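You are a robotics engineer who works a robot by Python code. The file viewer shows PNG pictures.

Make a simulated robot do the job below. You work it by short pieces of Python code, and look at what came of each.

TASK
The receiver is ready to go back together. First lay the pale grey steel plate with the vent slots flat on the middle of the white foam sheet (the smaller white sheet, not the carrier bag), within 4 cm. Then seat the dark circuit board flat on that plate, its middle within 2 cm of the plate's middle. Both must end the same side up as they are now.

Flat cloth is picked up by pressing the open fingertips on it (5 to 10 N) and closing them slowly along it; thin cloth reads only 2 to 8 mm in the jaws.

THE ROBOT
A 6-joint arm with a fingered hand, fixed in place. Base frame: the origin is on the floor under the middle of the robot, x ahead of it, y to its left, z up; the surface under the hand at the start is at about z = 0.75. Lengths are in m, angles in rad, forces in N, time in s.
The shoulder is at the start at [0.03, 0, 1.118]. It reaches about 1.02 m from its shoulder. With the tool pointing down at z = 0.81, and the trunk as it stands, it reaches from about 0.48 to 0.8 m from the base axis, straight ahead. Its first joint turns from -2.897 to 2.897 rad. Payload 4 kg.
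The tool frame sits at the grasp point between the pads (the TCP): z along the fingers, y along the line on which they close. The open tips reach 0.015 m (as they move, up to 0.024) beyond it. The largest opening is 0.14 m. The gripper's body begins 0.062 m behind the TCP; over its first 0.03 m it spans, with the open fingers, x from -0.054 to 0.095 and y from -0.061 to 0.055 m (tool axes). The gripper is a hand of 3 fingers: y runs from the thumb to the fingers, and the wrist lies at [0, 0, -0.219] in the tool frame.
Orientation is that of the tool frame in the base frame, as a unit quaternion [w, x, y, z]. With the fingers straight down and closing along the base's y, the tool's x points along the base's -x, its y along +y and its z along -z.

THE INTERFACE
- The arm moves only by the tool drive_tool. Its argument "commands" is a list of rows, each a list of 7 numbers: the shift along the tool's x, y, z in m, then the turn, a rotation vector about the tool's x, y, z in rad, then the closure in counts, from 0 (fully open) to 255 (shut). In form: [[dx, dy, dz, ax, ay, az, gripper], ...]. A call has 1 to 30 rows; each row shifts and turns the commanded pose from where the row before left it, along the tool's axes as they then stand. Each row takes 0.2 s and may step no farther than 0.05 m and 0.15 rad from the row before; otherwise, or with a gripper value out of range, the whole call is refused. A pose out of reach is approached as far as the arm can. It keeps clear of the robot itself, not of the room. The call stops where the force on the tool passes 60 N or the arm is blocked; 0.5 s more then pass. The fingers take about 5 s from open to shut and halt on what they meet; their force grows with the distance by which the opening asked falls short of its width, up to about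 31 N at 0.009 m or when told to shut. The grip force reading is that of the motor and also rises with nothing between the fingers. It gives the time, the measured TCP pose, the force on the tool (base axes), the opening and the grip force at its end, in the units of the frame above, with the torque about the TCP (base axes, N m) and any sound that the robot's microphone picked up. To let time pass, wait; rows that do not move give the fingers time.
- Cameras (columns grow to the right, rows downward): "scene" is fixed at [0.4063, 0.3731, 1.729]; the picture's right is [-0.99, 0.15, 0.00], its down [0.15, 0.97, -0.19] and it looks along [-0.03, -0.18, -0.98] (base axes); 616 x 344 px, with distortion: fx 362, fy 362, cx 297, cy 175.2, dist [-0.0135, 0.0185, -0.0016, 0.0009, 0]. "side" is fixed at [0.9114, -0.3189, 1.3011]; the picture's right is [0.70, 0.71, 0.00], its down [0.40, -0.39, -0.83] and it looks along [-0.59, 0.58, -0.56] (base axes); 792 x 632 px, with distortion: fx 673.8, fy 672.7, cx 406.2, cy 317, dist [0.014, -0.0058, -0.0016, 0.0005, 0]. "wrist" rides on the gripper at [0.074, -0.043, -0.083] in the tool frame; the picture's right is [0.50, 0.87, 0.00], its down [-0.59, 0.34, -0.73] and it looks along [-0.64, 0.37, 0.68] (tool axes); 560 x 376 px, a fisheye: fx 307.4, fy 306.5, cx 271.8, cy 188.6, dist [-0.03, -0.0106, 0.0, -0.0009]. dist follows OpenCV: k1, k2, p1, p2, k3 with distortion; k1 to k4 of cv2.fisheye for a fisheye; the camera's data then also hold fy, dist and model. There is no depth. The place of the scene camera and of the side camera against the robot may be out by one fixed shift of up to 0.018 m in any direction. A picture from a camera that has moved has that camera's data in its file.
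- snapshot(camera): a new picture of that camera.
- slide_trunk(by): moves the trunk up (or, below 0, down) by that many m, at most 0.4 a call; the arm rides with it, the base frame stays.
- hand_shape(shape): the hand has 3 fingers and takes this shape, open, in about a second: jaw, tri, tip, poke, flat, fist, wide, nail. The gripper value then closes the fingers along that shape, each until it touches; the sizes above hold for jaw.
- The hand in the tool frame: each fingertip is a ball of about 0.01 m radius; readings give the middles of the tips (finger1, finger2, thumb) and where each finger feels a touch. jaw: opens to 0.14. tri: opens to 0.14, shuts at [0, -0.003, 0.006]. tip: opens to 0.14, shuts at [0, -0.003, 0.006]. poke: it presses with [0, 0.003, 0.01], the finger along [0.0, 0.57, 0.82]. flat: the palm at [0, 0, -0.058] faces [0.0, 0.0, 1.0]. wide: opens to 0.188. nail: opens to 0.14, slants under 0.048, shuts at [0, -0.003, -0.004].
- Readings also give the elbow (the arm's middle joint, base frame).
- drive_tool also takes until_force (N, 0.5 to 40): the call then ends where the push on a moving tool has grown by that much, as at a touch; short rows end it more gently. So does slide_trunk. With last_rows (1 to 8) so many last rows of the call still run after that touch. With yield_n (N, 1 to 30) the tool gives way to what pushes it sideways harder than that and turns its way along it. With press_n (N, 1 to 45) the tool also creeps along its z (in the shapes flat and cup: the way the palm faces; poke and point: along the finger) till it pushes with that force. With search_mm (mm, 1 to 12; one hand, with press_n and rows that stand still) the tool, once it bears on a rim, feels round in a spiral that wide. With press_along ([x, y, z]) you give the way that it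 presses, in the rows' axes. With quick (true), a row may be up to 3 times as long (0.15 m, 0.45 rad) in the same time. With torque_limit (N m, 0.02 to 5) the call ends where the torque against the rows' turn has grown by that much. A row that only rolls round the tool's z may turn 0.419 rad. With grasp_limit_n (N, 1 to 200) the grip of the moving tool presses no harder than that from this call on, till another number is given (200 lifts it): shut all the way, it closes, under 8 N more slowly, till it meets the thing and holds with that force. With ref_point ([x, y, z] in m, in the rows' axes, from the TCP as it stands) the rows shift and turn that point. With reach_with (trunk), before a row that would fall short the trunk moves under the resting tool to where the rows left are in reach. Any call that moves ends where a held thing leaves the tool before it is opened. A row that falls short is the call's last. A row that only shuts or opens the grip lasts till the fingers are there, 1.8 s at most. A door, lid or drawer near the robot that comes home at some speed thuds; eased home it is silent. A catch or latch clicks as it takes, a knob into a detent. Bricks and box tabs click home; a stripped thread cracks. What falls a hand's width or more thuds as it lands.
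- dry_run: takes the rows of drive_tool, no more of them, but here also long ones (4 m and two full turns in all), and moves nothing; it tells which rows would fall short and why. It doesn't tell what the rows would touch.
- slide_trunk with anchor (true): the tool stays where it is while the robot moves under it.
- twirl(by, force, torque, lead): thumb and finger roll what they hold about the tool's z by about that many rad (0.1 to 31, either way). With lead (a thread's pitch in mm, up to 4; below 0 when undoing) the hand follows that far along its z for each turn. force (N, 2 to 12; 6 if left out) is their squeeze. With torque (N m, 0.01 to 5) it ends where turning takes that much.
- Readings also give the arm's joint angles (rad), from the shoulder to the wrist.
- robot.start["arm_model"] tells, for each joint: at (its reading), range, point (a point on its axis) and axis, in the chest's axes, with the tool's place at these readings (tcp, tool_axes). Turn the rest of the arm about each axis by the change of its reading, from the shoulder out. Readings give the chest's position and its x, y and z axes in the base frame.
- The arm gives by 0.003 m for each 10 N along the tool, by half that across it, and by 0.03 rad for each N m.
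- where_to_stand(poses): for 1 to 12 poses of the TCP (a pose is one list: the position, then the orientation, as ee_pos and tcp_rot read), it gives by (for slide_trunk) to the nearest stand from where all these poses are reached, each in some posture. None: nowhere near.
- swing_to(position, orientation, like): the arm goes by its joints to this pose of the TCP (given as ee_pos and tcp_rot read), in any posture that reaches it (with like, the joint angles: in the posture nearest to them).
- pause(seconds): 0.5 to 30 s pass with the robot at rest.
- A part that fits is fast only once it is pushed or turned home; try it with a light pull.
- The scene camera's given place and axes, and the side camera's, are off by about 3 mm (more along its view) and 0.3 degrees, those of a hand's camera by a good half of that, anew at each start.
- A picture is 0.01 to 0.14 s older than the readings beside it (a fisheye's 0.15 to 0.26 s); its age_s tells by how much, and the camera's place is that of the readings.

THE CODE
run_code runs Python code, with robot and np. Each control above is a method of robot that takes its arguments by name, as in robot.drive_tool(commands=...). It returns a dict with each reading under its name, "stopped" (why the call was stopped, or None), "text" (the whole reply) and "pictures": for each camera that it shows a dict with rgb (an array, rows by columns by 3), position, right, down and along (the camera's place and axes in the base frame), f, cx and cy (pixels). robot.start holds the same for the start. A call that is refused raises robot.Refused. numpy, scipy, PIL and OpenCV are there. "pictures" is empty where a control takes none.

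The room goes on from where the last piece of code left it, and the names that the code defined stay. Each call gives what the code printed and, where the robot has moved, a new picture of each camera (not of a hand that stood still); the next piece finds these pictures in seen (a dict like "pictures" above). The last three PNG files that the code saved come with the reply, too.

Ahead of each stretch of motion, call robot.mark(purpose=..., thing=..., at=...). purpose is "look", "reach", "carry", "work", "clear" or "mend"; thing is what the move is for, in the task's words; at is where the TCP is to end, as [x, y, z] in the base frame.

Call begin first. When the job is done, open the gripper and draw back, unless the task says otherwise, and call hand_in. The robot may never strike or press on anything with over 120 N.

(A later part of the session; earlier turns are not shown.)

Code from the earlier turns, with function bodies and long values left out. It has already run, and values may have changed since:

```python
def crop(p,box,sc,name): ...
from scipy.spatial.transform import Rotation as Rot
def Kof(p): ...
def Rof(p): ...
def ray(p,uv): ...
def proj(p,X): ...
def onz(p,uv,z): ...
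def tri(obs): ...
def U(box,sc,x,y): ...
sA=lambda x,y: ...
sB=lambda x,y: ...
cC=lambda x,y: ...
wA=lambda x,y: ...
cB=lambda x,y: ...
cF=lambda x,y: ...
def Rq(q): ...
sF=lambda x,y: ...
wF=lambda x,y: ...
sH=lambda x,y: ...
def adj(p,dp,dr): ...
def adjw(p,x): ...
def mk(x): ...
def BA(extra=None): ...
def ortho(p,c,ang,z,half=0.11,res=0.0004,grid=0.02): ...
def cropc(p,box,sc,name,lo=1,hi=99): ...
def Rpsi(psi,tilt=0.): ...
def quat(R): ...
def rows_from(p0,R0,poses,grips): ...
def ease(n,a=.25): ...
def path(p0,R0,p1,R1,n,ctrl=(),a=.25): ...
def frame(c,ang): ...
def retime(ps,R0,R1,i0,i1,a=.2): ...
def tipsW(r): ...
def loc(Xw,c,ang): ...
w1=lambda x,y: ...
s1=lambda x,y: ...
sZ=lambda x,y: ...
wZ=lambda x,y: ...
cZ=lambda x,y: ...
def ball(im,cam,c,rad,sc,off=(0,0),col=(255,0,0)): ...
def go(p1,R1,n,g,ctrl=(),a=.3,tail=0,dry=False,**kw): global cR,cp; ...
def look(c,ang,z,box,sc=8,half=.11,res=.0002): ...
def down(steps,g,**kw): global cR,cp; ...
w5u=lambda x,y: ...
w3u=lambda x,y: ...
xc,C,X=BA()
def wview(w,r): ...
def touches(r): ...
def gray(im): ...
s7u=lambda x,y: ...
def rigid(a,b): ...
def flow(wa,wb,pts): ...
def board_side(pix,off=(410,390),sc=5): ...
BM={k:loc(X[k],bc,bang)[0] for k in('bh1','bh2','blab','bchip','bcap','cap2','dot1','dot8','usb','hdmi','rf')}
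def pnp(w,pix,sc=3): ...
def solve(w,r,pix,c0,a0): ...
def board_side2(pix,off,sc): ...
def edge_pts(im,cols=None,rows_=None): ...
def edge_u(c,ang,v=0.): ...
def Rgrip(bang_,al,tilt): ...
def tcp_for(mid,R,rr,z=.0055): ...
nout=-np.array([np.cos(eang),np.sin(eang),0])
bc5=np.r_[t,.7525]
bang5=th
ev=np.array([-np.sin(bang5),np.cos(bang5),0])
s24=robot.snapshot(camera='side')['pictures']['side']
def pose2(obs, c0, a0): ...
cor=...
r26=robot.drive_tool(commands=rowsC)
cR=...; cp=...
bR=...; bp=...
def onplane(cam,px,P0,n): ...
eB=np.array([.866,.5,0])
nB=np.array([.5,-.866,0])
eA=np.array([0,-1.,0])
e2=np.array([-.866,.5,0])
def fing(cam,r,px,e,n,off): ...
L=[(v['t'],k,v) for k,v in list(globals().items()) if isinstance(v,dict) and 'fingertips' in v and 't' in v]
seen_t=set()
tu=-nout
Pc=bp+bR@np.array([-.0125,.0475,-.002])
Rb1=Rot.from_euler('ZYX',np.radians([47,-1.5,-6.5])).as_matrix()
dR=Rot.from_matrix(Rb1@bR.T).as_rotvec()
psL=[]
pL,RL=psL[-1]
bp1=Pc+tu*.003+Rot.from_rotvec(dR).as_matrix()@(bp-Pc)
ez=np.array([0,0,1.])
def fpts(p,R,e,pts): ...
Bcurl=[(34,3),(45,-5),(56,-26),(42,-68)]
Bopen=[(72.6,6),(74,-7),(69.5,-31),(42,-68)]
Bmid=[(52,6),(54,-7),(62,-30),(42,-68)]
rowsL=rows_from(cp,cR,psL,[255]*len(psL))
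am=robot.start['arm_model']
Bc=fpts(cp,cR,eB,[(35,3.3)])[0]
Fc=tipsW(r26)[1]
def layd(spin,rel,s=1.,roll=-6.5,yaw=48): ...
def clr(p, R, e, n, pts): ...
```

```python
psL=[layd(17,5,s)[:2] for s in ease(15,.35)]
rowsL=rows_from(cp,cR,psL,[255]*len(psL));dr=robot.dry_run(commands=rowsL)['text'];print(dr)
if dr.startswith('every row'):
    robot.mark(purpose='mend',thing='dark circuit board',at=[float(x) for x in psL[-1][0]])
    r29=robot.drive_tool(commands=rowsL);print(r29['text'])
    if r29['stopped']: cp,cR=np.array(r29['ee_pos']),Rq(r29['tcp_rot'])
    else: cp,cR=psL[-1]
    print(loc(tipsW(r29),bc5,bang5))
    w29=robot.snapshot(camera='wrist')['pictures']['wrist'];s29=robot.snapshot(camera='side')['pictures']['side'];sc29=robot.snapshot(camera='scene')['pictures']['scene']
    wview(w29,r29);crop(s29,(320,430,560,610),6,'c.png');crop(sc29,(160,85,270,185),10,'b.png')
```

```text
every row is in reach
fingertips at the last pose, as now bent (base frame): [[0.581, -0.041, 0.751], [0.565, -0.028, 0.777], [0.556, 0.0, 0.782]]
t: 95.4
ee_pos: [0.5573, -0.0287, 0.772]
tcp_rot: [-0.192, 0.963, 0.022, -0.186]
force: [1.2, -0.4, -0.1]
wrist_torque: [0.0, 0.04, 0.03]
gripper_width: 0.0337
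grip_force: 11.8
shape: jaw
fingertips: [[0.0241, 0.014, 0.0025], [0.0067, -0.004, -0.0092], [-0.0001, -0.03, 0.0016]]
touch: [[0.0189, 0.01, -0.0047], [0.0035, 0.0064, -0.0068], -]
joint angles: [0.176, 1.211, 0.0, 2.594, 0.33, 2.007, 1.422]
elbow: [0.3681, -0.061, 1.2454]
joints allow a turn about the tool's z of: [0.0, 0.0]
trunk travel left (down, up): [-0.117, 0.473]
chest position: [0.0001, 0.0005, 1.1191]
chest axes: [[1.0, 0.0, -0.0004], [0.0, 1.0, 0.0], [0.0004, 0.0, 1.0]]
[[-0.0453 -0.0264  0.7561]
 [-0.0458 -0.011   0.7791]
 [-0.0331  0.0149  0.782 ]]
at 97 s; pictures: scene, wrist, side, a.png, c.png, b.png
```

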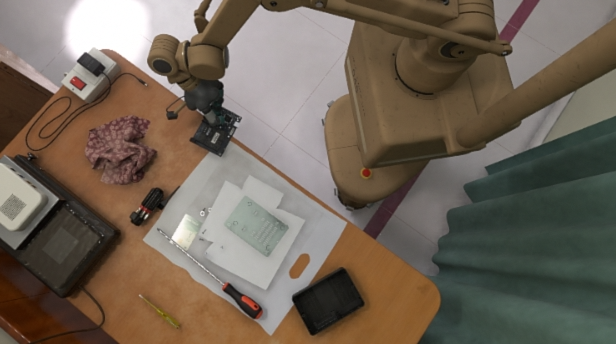

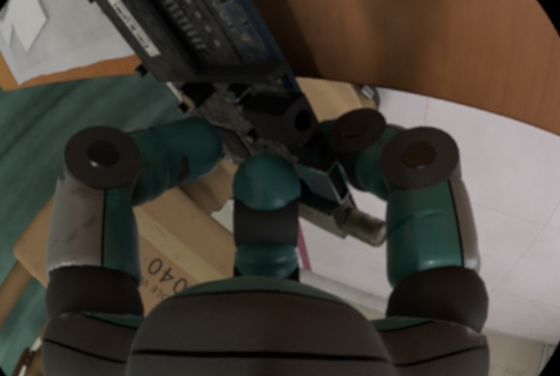

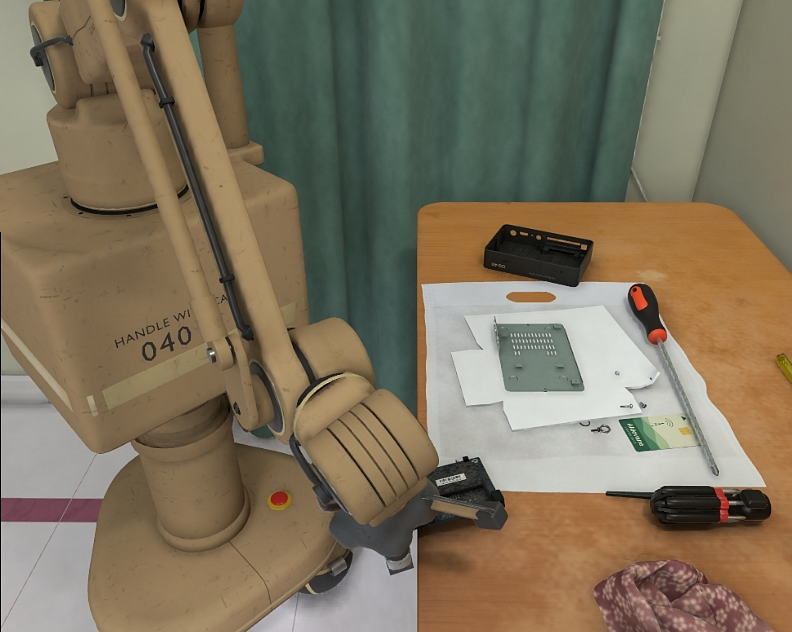

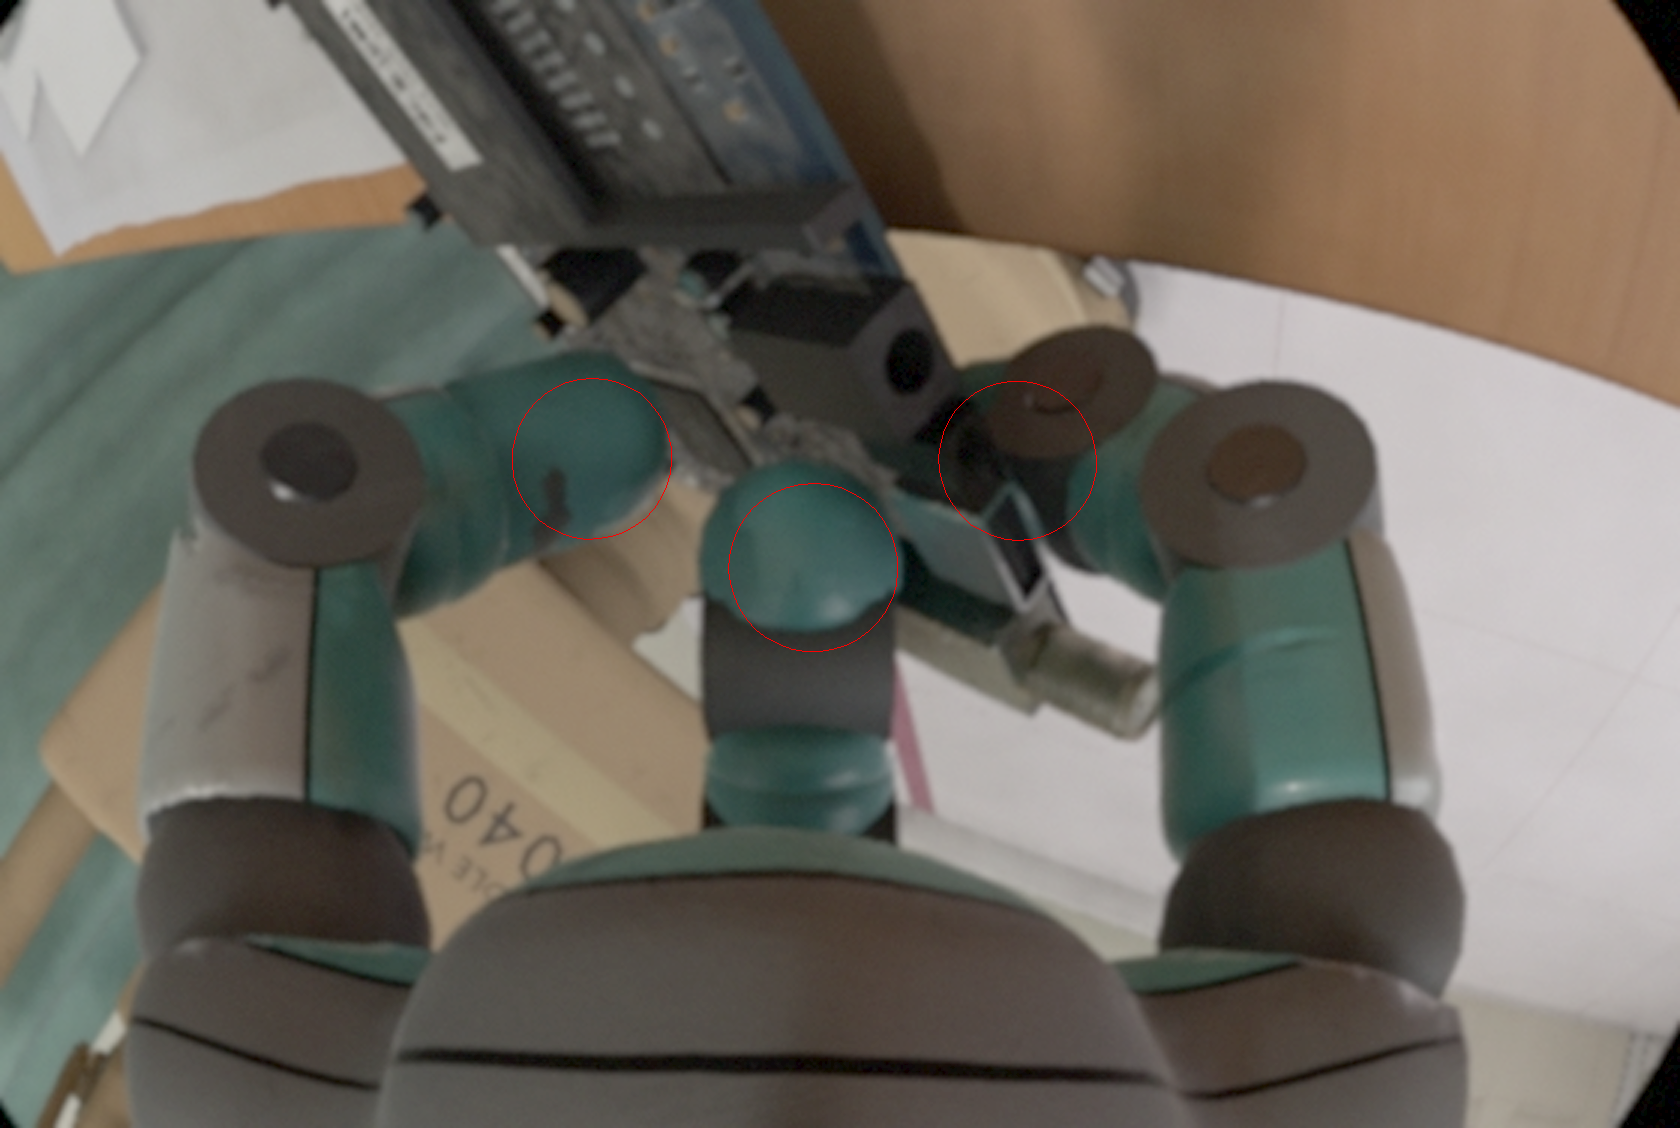

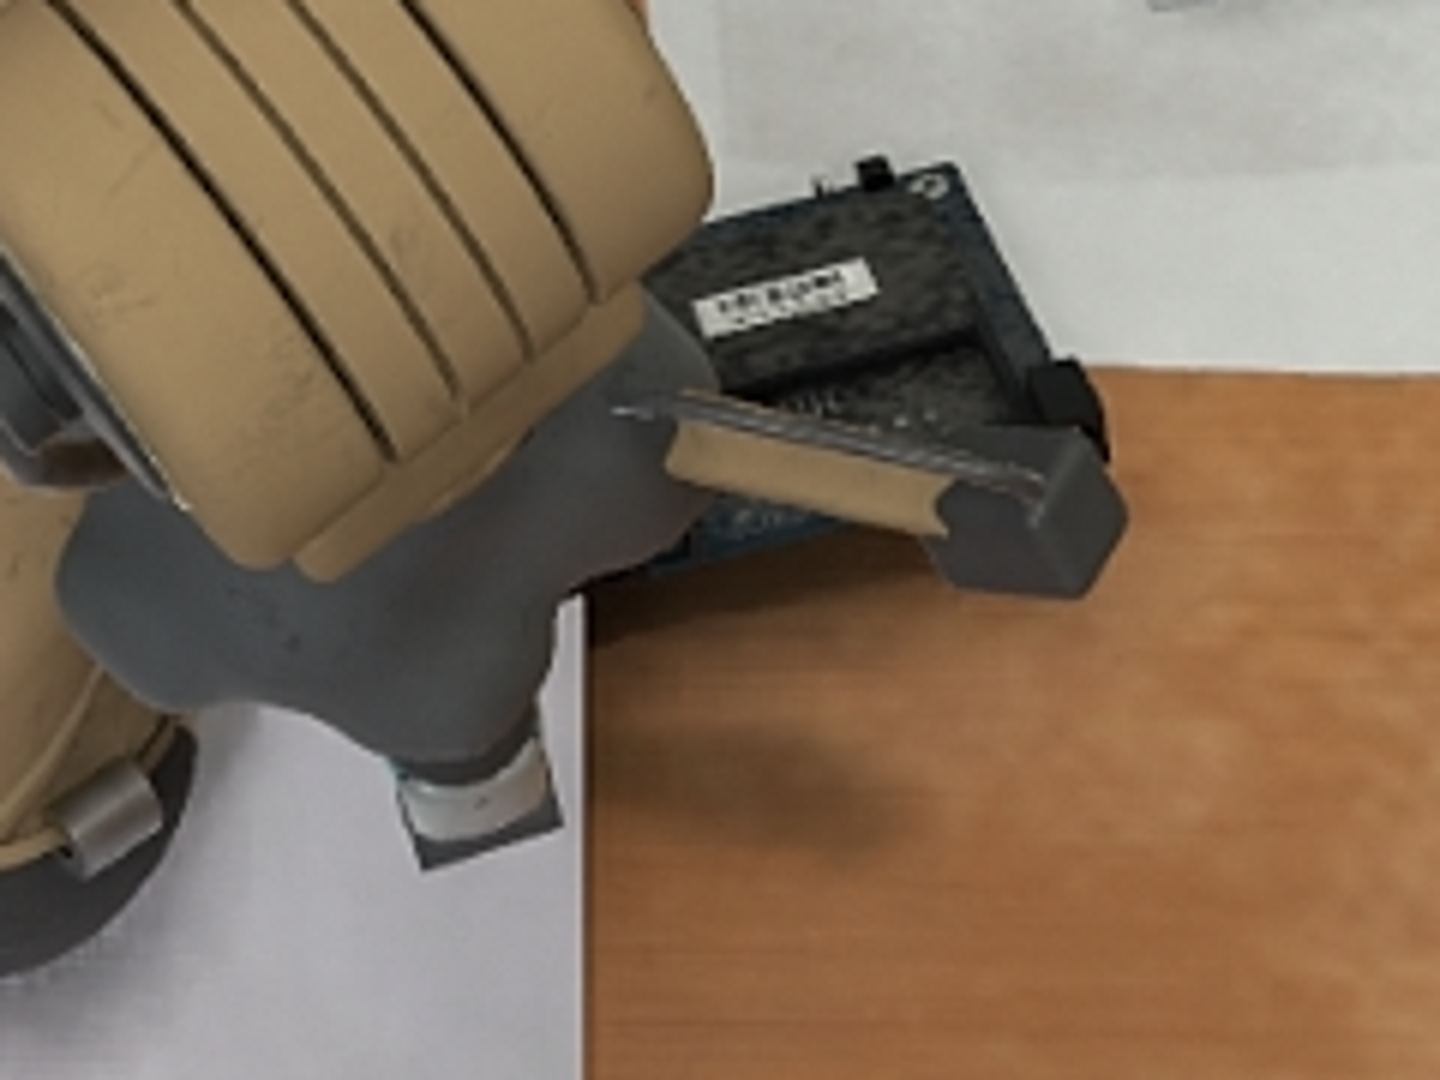

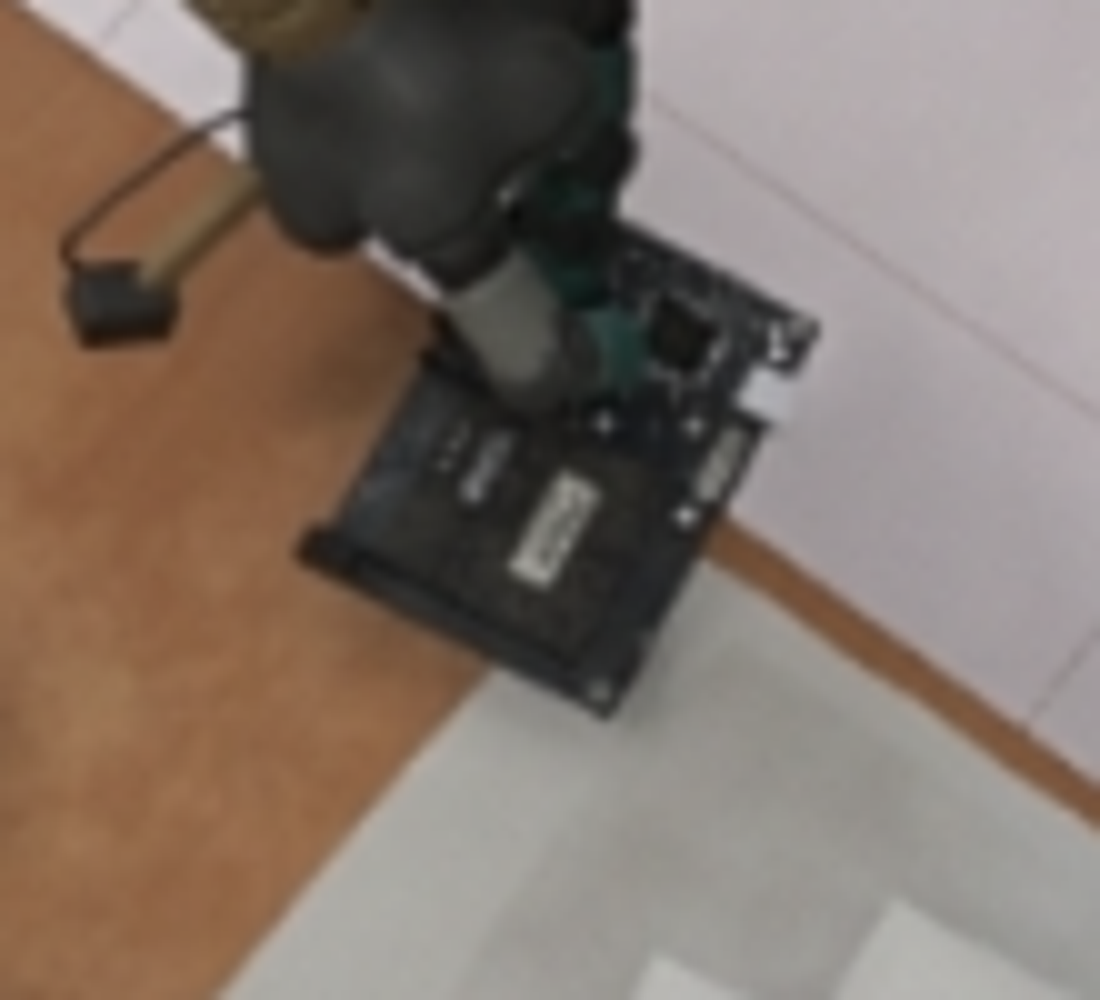

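```python
wp={'bcap':(565,302),'cap2':(418,220),'hdmi':(955,545),'dot1':(654,128)}
cpx={'bh2':(598,690),'blab':(555,528),'bcap':(604,424),'cap2':(686,514),'bh1':(799,328),'bchip':(680,335)}
sp={'bh2':(927,187),'blab':(785,298),'dot8':(930,416)}
def obs(w,wp,cpx={},coff=(160,85),csc=10,sp={},soff=(320,430),ssc=6):
    return [(adjw(w,xc),k,U((0,0),3,*p)) for k,p in wp.items()]+[(C['scene'],k,U(coff,csc,*p)) for k,p in cpx.items()]+[(C['side'],k,U(soff,ssc,*p)) for k,p in sp.items()]
def report(r,bp,bR):
    print(' tips',((tipsW(r)-bp)@bR*1000).round(1).tolist())
    if r.get('touch'):
        print(' touch',[None if t is None else ((np.array(r['ee_pos'])+Rq(r['tcp_rot'])@np.array(t)-bp)@bR*1000).round(1).tolist() for t in r['touch']])
    print(' corners (table frame)',(loc(bp+cor[:4]@bR.T,bc5,bang5)*1000).round(1).tolist(),'centre',(loc(bp+bR@[.0018,.0017,0],bc5,bang5)*1000).round(1))
bp,bR=pose2(obs(w29,wp,cpx,sp=sp),bc5,bang5);report(r29,bp,bR)
print(cp,r29['ee_pos'],Rot.from_matrix(cR.T@Rq(r29['tcp_rot'])).as_rotvec())
```

```text
board [0.5712 0.0178 0.7636] yaw,pitch,roll [ 57.22  -7.34 -14.64] rms 1.11
 tips [[-43.6, -34.6, -11.1], [-38.1, -25.6, 14.5], [-20.1, -3.7, 20.9]]
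 touch [[-43.1, -35.1, -1.3], [-48.5, -26.1, 10.6], None]
 corners (table frame) [[-66.1, -37.6, 764.8], [-81.3, 49.7, 741.9], [48.6, 76.7, 759.0], [63.7, -10.6, 781.9]] centre [[ -9.1  19.9 763.4]]
[ 0.5566 -0.0288  0.7719] [0.5573, -0.0287, 0.772] [-0.0103  0.0261 -0.0007]
at 97 s; pictures: none, as the robot has not moved
```

```python
print(flow(w29,seen['wrist'],[(218,43),(140,73),(303,120),(150,50)]),flow(s29,seen['side'],[(474.5,461),(451,480)]))
Ra=Rq(r29['tcp_rot']);pa=np.array(r29['ee_pos'])
Bcurl=[(28,2.5),(40,-4),(53,-25),(42,-68)];Bhalf=[(38,4.5),(46,-6),(57,-27),(42,-68)];Bmid=[(48,6),(51,-7),(61,-29),(42,-68)]
for du,dz in [(0,0),(8,0),(12,0),(12,4),(16,6),(20,10),(30,14)]:
    p=pa+tu*du/1000+ez*dz/1000
    print(du,dz,[list(map(float,clr(p,Ra,eB,nB,q)))[:3] for q in (Bcurl,Bhalf,Bmid,Bopen)])
for q in (Bcurl,Bhalf,Bmid,Bopen): print((loc(fpts(pa,Ra,eB,q),bc5,bang5)*1000).round(0).tolist())
print('F2',(loc(fpts(pa,Ra,e2,[(-7.8,-9.2),(0,-1.3),(10,6),(25,13),(46,6)]),bc5,bang5)*1000).round(0).tolist())
can=np.array([[-.048,-.017,.01],[-.048,-.044,.01],[-.064,-.017,.01]]);print('can',(loc(bp+can@bR.T,bc5,bang5)*1000).round(0).tolist())
```

```text
[[-0.0558  0.2067]
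 [ 0.0774  0.0669]
 [-0.112   0.1252]
 [ 0.0281  0.1344]] [[-0.0124 -0.0039]
 [-0.0268  0.0014]]
0 0 [[16.4, 10.0, 10.7], [12.8, 8.1, 9.8], [9.8, 6.6, 8.9], [2.6, -0.2, 5.5]]
8 0 [[8.7, 2.0, 7.7], [4.8, 0.2, 7.5], [1.8, -1.3, 7.2], [-5.4, -8.2, 4.8]]
12 0 [[4.9, -1.7, 7.7], [0.8, -3.4, 7.5], [-2.2, -4.9, 6.8], [-9.4, -12.2, 3.5]]
12 4 [[6.7, 0.1, 11.7], [1.3, -1.1, 11.1], [-2.2, -2.7, 10.4], [-9.4, -11.7, 7.3]]
16 6 [[4.8, 2.1, 12.3], [-1.7, 0.9, 11.8], [-6.2, -0.7, 11.5], [-13.4, -12.0, 9.0]]
20 10 [[5.8, 5.0, 16.0], [-1.4, 3.3, 15.7], [-8.3, 1.5, 15.5], [-17.4, -8.4, 12.3]]
30 14 [[8.1, 7.5, 18.2], [1.4, 5.7, 18.0], [-4.8, 3.8, 17.7], [-16.9, -7.2, 15.2]]
[[-45.0, -27.0, 756.0], [-42.0, -40.0, 756.0], [-38.0, -61.0, 767.0], [-41.0, -74.0, 810.0]]
[[-42.0, -34.0, 749.0], [-40.0, -46.0, 754.0], [-37.0, -65.0, 767.0], [-41.0, -74.0, 810.0]]
[[-39.0, -41.0, 743.0], [-38.0, -50.0, 753.0], [-35.0, -70.0, 767.0], [-41.0, -74.0, 810.0]]
[[-32.0, -61.0, 731.0], [-32.0, -69.0, 742.0], [-33.0, -78.0, 764.0], [-41.0, -74.0, 810.0]]
F2 [[-46.0, -11.0, 779.0], [-53.0, -6.0, 773.0], [-63.0, 0.0, 768.0], [-78.0, 7.0, 764.0], [-98.0, 7.0, 772.0]]
can [[-56.0, -6.0, 771.0], [-52.0, -32.0, 778.0], [-72.0, -9.0, 769.0]]
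at 97 s; pictures: none, as the robot has not moved
```

```python
Bc=fpts(pa,Ra,eB,[(28,2.5)])[0];Q=Rot.from_rotvec([0,0,np.radians(-23)]).as_matrix()
p2=Bc+Q@(pa-Bc)+tu*.013-ez*.003;R2=Q@Ra
print([list(map(float,clr(p2,R2,eB,nB,q)))[:3] for q in (Bcurl,Bhalf,Bmid,Bopen)],R2[:,2])
rows=rows_from(cp,cR,path(cp,cR,p2,R2,10,a=.35),[255]*10);dr=robot.dry_run(commands=rows)['text'];print(dr)
def shots(r,sbox=(320,430,560,610),cbox=(160,85,270,185)):
    w=robot.snapshot(camera='wrist')['pictures']['wrist'];s=robot.snapshot(camera='side')['pictures']['side'];c=robot.snapshot(camera='scene')['pictures']['scene']
    wview(w,r);crop(s,sbox,6,'c.png');crop(c,cbox,10,'b.png');return w,s,c
if dr.startswith('every row'):
    robot.mark(purpose='mend',thing='dark circuit board',at=[float(x) for x in p2])
    r30=go(p2,R2,10,255,a=.35);print(loc(tipsW(r30),bc5,bang5))
    w30,s30,sc30=shots(r30)
```

```text
[[3.1, 3.0, 9.7], [2.8, 3.7, 10.0], [3.0, 4.2, 10.4], [4.2, 5.3, 10.4]] [-0.1964  0.4765 -0.857 ]
every row is in reach
fingertips at the last pose, as now bent (base frame): [[0.587, -0.03, 0.753], [0.581, -0.016, 0.775], [0.582, 0.013, 0.778]]
t: 101.3
ee_pos: [0.5724, -0.0131, 0.7677]
tcp_rot: [-0.227, 0.948, -0.169, -0.146]
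force: [-0.3, 0.9, -0.3]
wrist_torque: [0.04, 0.02, -0.01]
gripper_width: 0.0335
grip_force: 5.5
shape: jaw
fingertips: [[0.0241, 0.014, 0.0025], [0.0067, -0.004, -0.0092], [0.0005, -0.0291, 0.002]]
touch: [[0.0195, 0.0103, -0.0036], [0.004, 0.006, -0.0055], [0.007, -0.0331, 0.0118]]
joint angles: [0.199, 1.194, 0.0, 2.651, 0.466, 1.866, 1.794]
elbow: [0.3639, -0.0666, 1.2504]
joints allow a turn about the tool's z of: [1.222, -4.712]
trunk travel left (down, up): [-0.117, 0.473]
chest position: [0.0001, 0.0004, 1.1191]
chest axes: [[1.0, 0.0, -0.0003], [0.0, 1.0, 0.0], [0.0003, 0.0, 1.0]]
[[-0.0325 -0.0276  0.7517]
 [-0.0271 -0.0133  0.7747]
 [-0.0058  0.005   0.7769]]
at 102 s; pictures: scene, wrist, side, a.png, c.png, b.png
```

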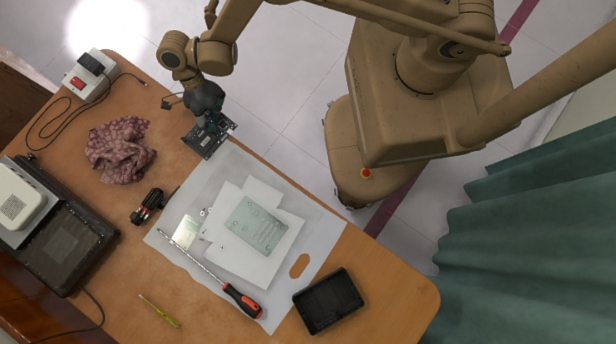

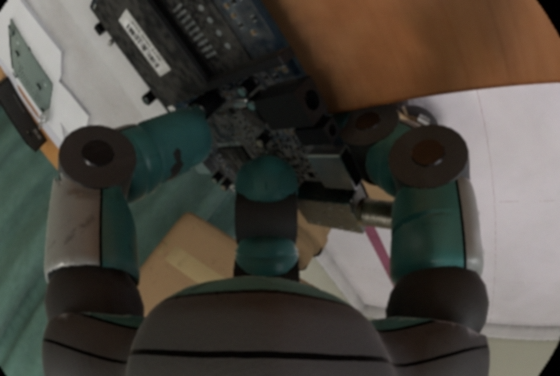

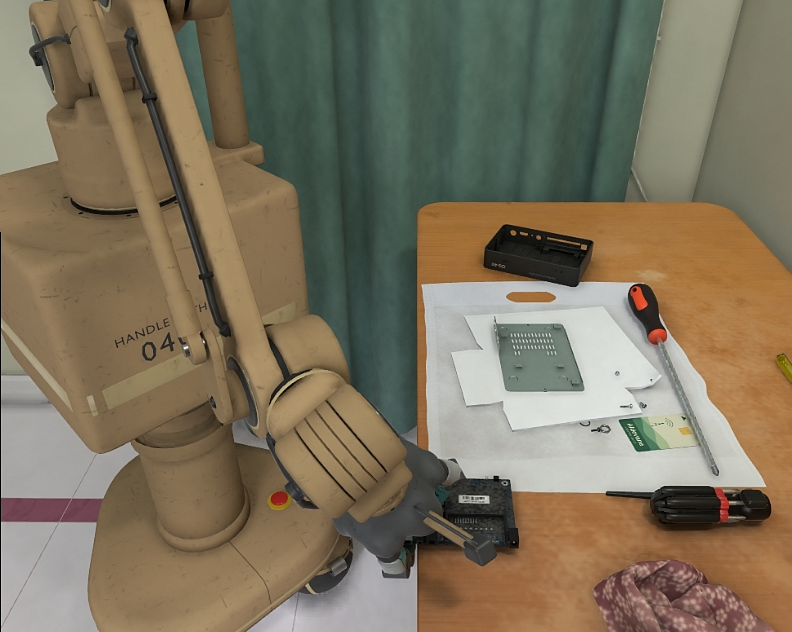

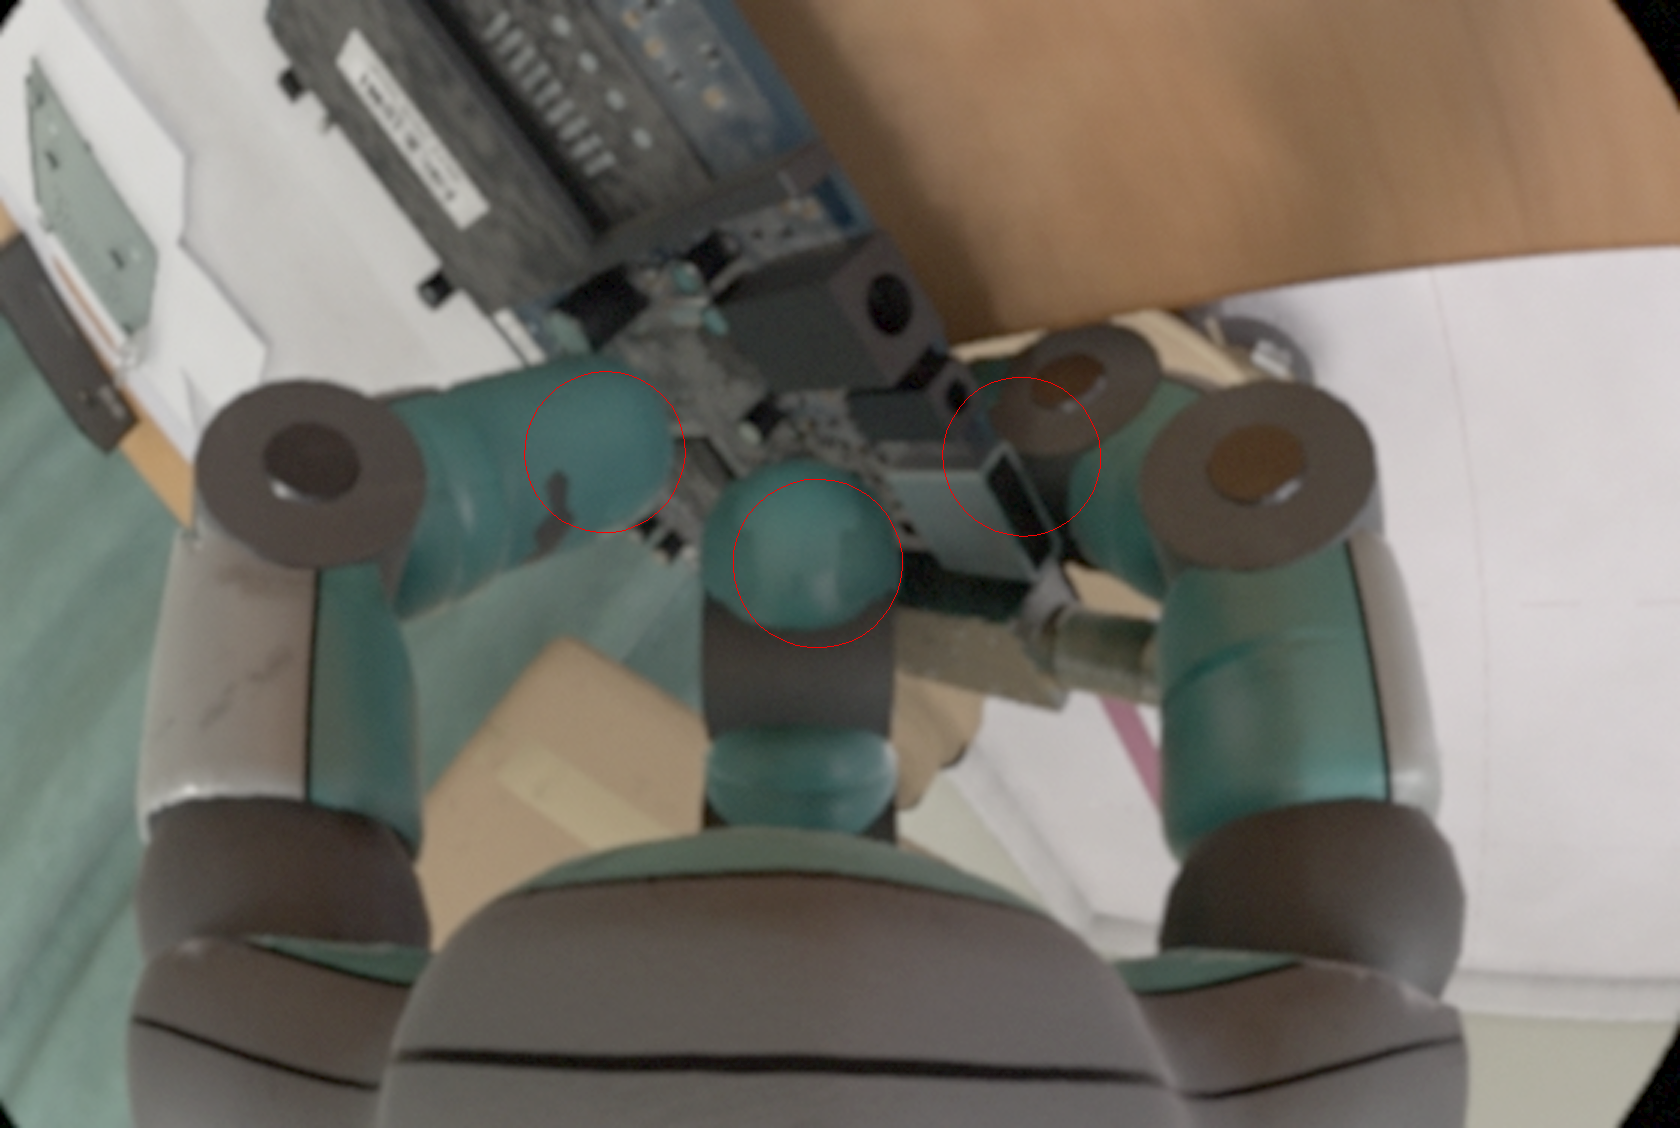

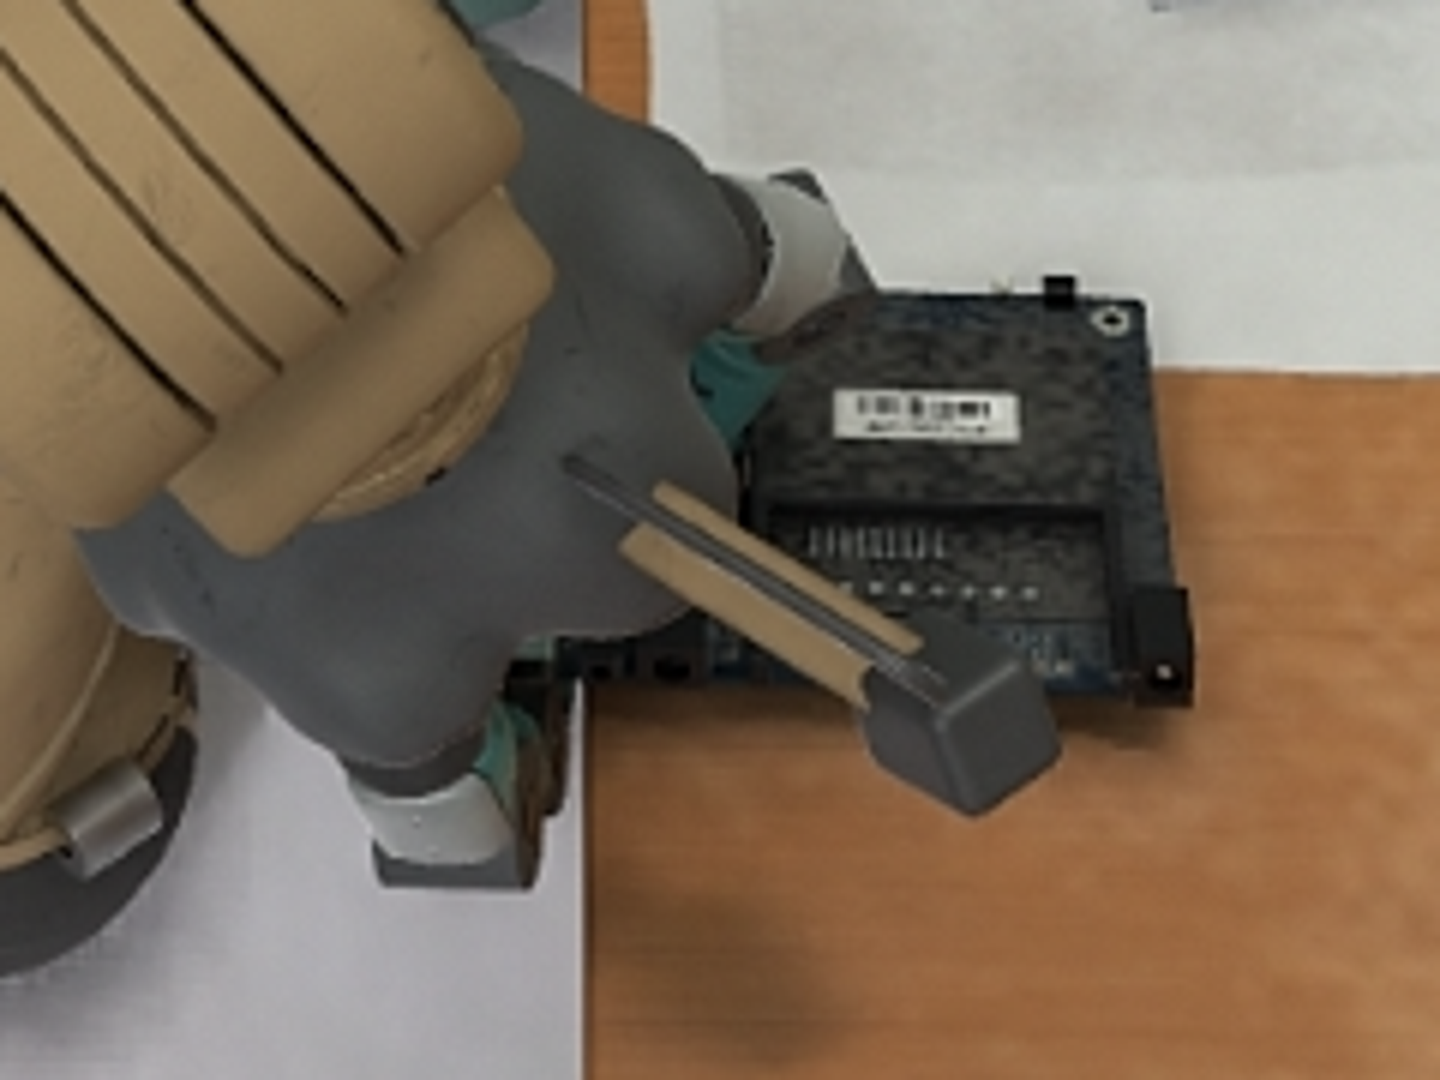

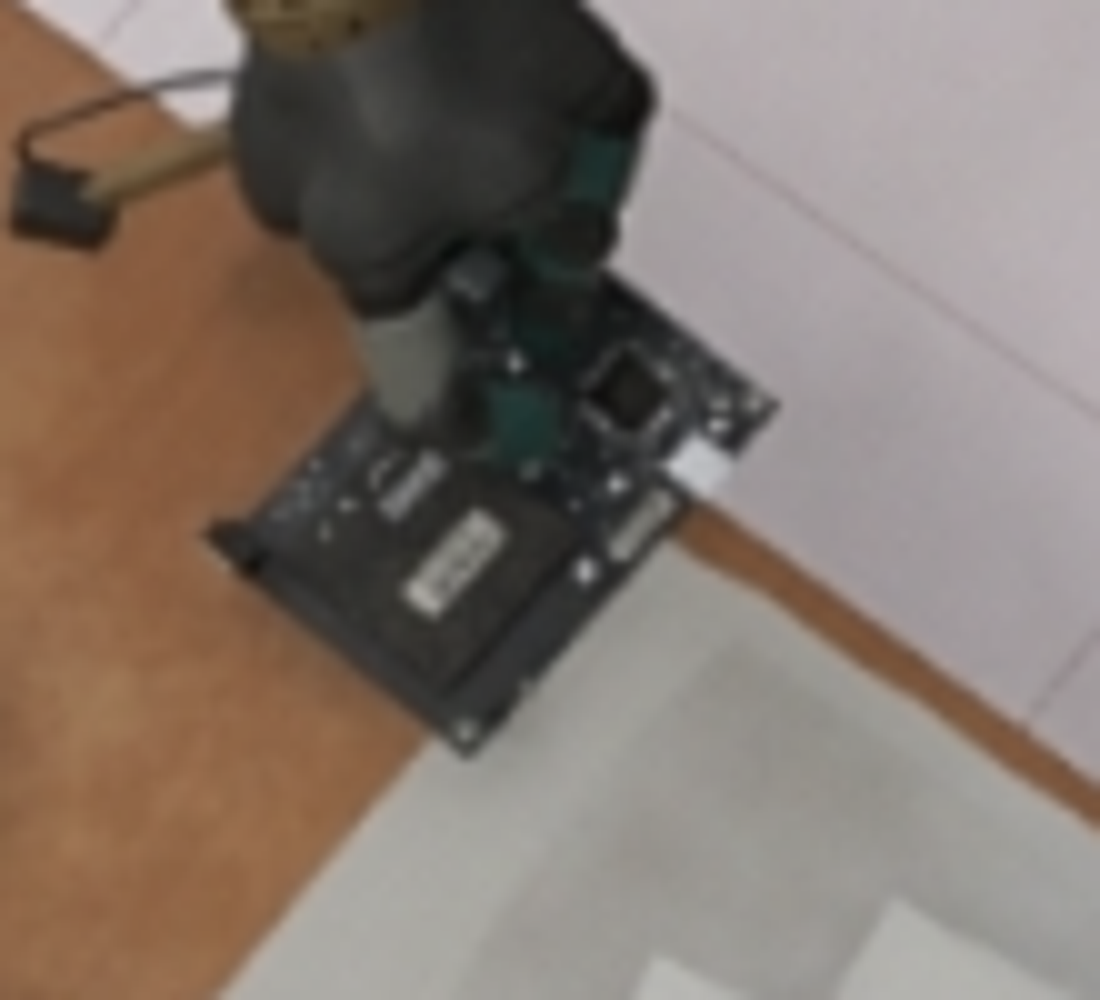

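```python
wp={'cap2':(428,295),'hdmi':(962,522),'dot1':(641,137),'blab':(408,133)}
cpx={'bh2':(467,732),'blab':(456,562),'cap2':(586,570),'bh1':(757,404),'bchip':(628,392)}
sp={'bh2':(1111,319),'blab':(927,416),'dot8':(1030,594)}
bp,bR=pose2(obs(w30,wp,cpx,sp=sp),bc5,bang5);report(r30,bp,bR)
for q in (Bcurl,Bhalf,Bmid,Bopen): print((loc(fpts(cp,cR,eB,q),bc5,bang5)*1000).round(0).tolist())
print('F2',(loc(fpts(cp,cR,e2,[(-7.8,-9.2),(0,-1.3),(10,6),(25,13),(46,6)]),bc5,bang5)*1000).round(0).tolist())
print('A',(loc(fpts(cp,cR,eA,[(29,2),(38,4.5),(48,6),(60,6),(73,6)]),bc5,bang5)*1000).round(0).tolist())
print('can',(loc(bp+can@bR.T,bc5,bang5)*1000).round(0).tolist(),'cap',(loc(bp+bR@(BM['bcap']-[0,0,.7525]),bc5,bang5)*1000).round(0))
print(flow(w30,seen['wrist'],[(214,46),(143,98),(296,101),(136,44)]),flow(s24,s30,[(545,297),(640,432),(603,429),(530,345)]))
```

```text
board [0.5938 0.0264 0.758 ] yaw,pitch,roll [43.23 -1.21 -7.93] rms 1.05
 tips [[-42.7, -36.0, -10.4], [-37.3, -24.8, 14.3], [-16.7, -6.1, 18.6]]
 touch [[-42.6, -35.1, -2.0], [-46.6, -23.5, 8.6], [-8.5, -3.8, 9.5]]
 corners (table frame) [[-55.3, -33.5, 761.1], [-51.5, 57.0, 748.5], [82.0, 51.9, 751.3], [78.3, -38.7, 763.9]] centre [[ 13.3   9.4 757.8]]
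[[-32.0, -27.0, 753.0], [-34.0, -40.0, 753.0], [-39.0, -61.0, 764.0], [-47.0, -72.0, 807.0]]
[[-32.0, -34.0, 746.0], [-35.0, -46.0, 751.0], [-40.0, -66.0, 764.0], [-47.0, -72.0, 807.0]]
[[-32.0, -42.0, 740.0], [-35.0, -51.0, 750.0], [-40.0, -70.0, 764.0], [-47.0, -72.0, 807.0]]
[[-34.0, -64.0, 728.0], [-36.0, -71.0, 739.0], [-41.0, -79.0, 761.0], [-47.0, -72.0, 807.0]]
F2 [[-27.0, -12.0, 776.0], [-32.0, -4.0, 770.0], [-38.0, 5.0, 765.0], [-49.0, 17.0, 761.0], [-68.0, 25.0, 769.0]]
A [[-6.0, 7.0, 778.0], [3.0, 11.0, 780.0], [12.0, 14.0, 782.0], [22.0, 18.0, 787.0], [34.0, 22.0, 791.0]]
can [[-37.0, -6.0, 769.0], [-39.0, -33.0, 773.0], [-53.0, -5.0, 769.0]] cap [[  7.   8. 769.]]
[[13.2156 -0.3456]
 [ 3.084   1.7698]
 [15.741  -1.6866]
 [ 7.1207 -0.0856]] [[-0.0362 -0.0161]
 [ 0.0595 -0.0125]
 [ 0.0623 -0.0296]
 [ 0.012   0.0009]]
at 102 s; pictures: none, as the robot has not moved
```

```python
w31,s31,sc31=shots(r30)
```

```text
at 104 s; pictures: a.png, c.png, b.png
```

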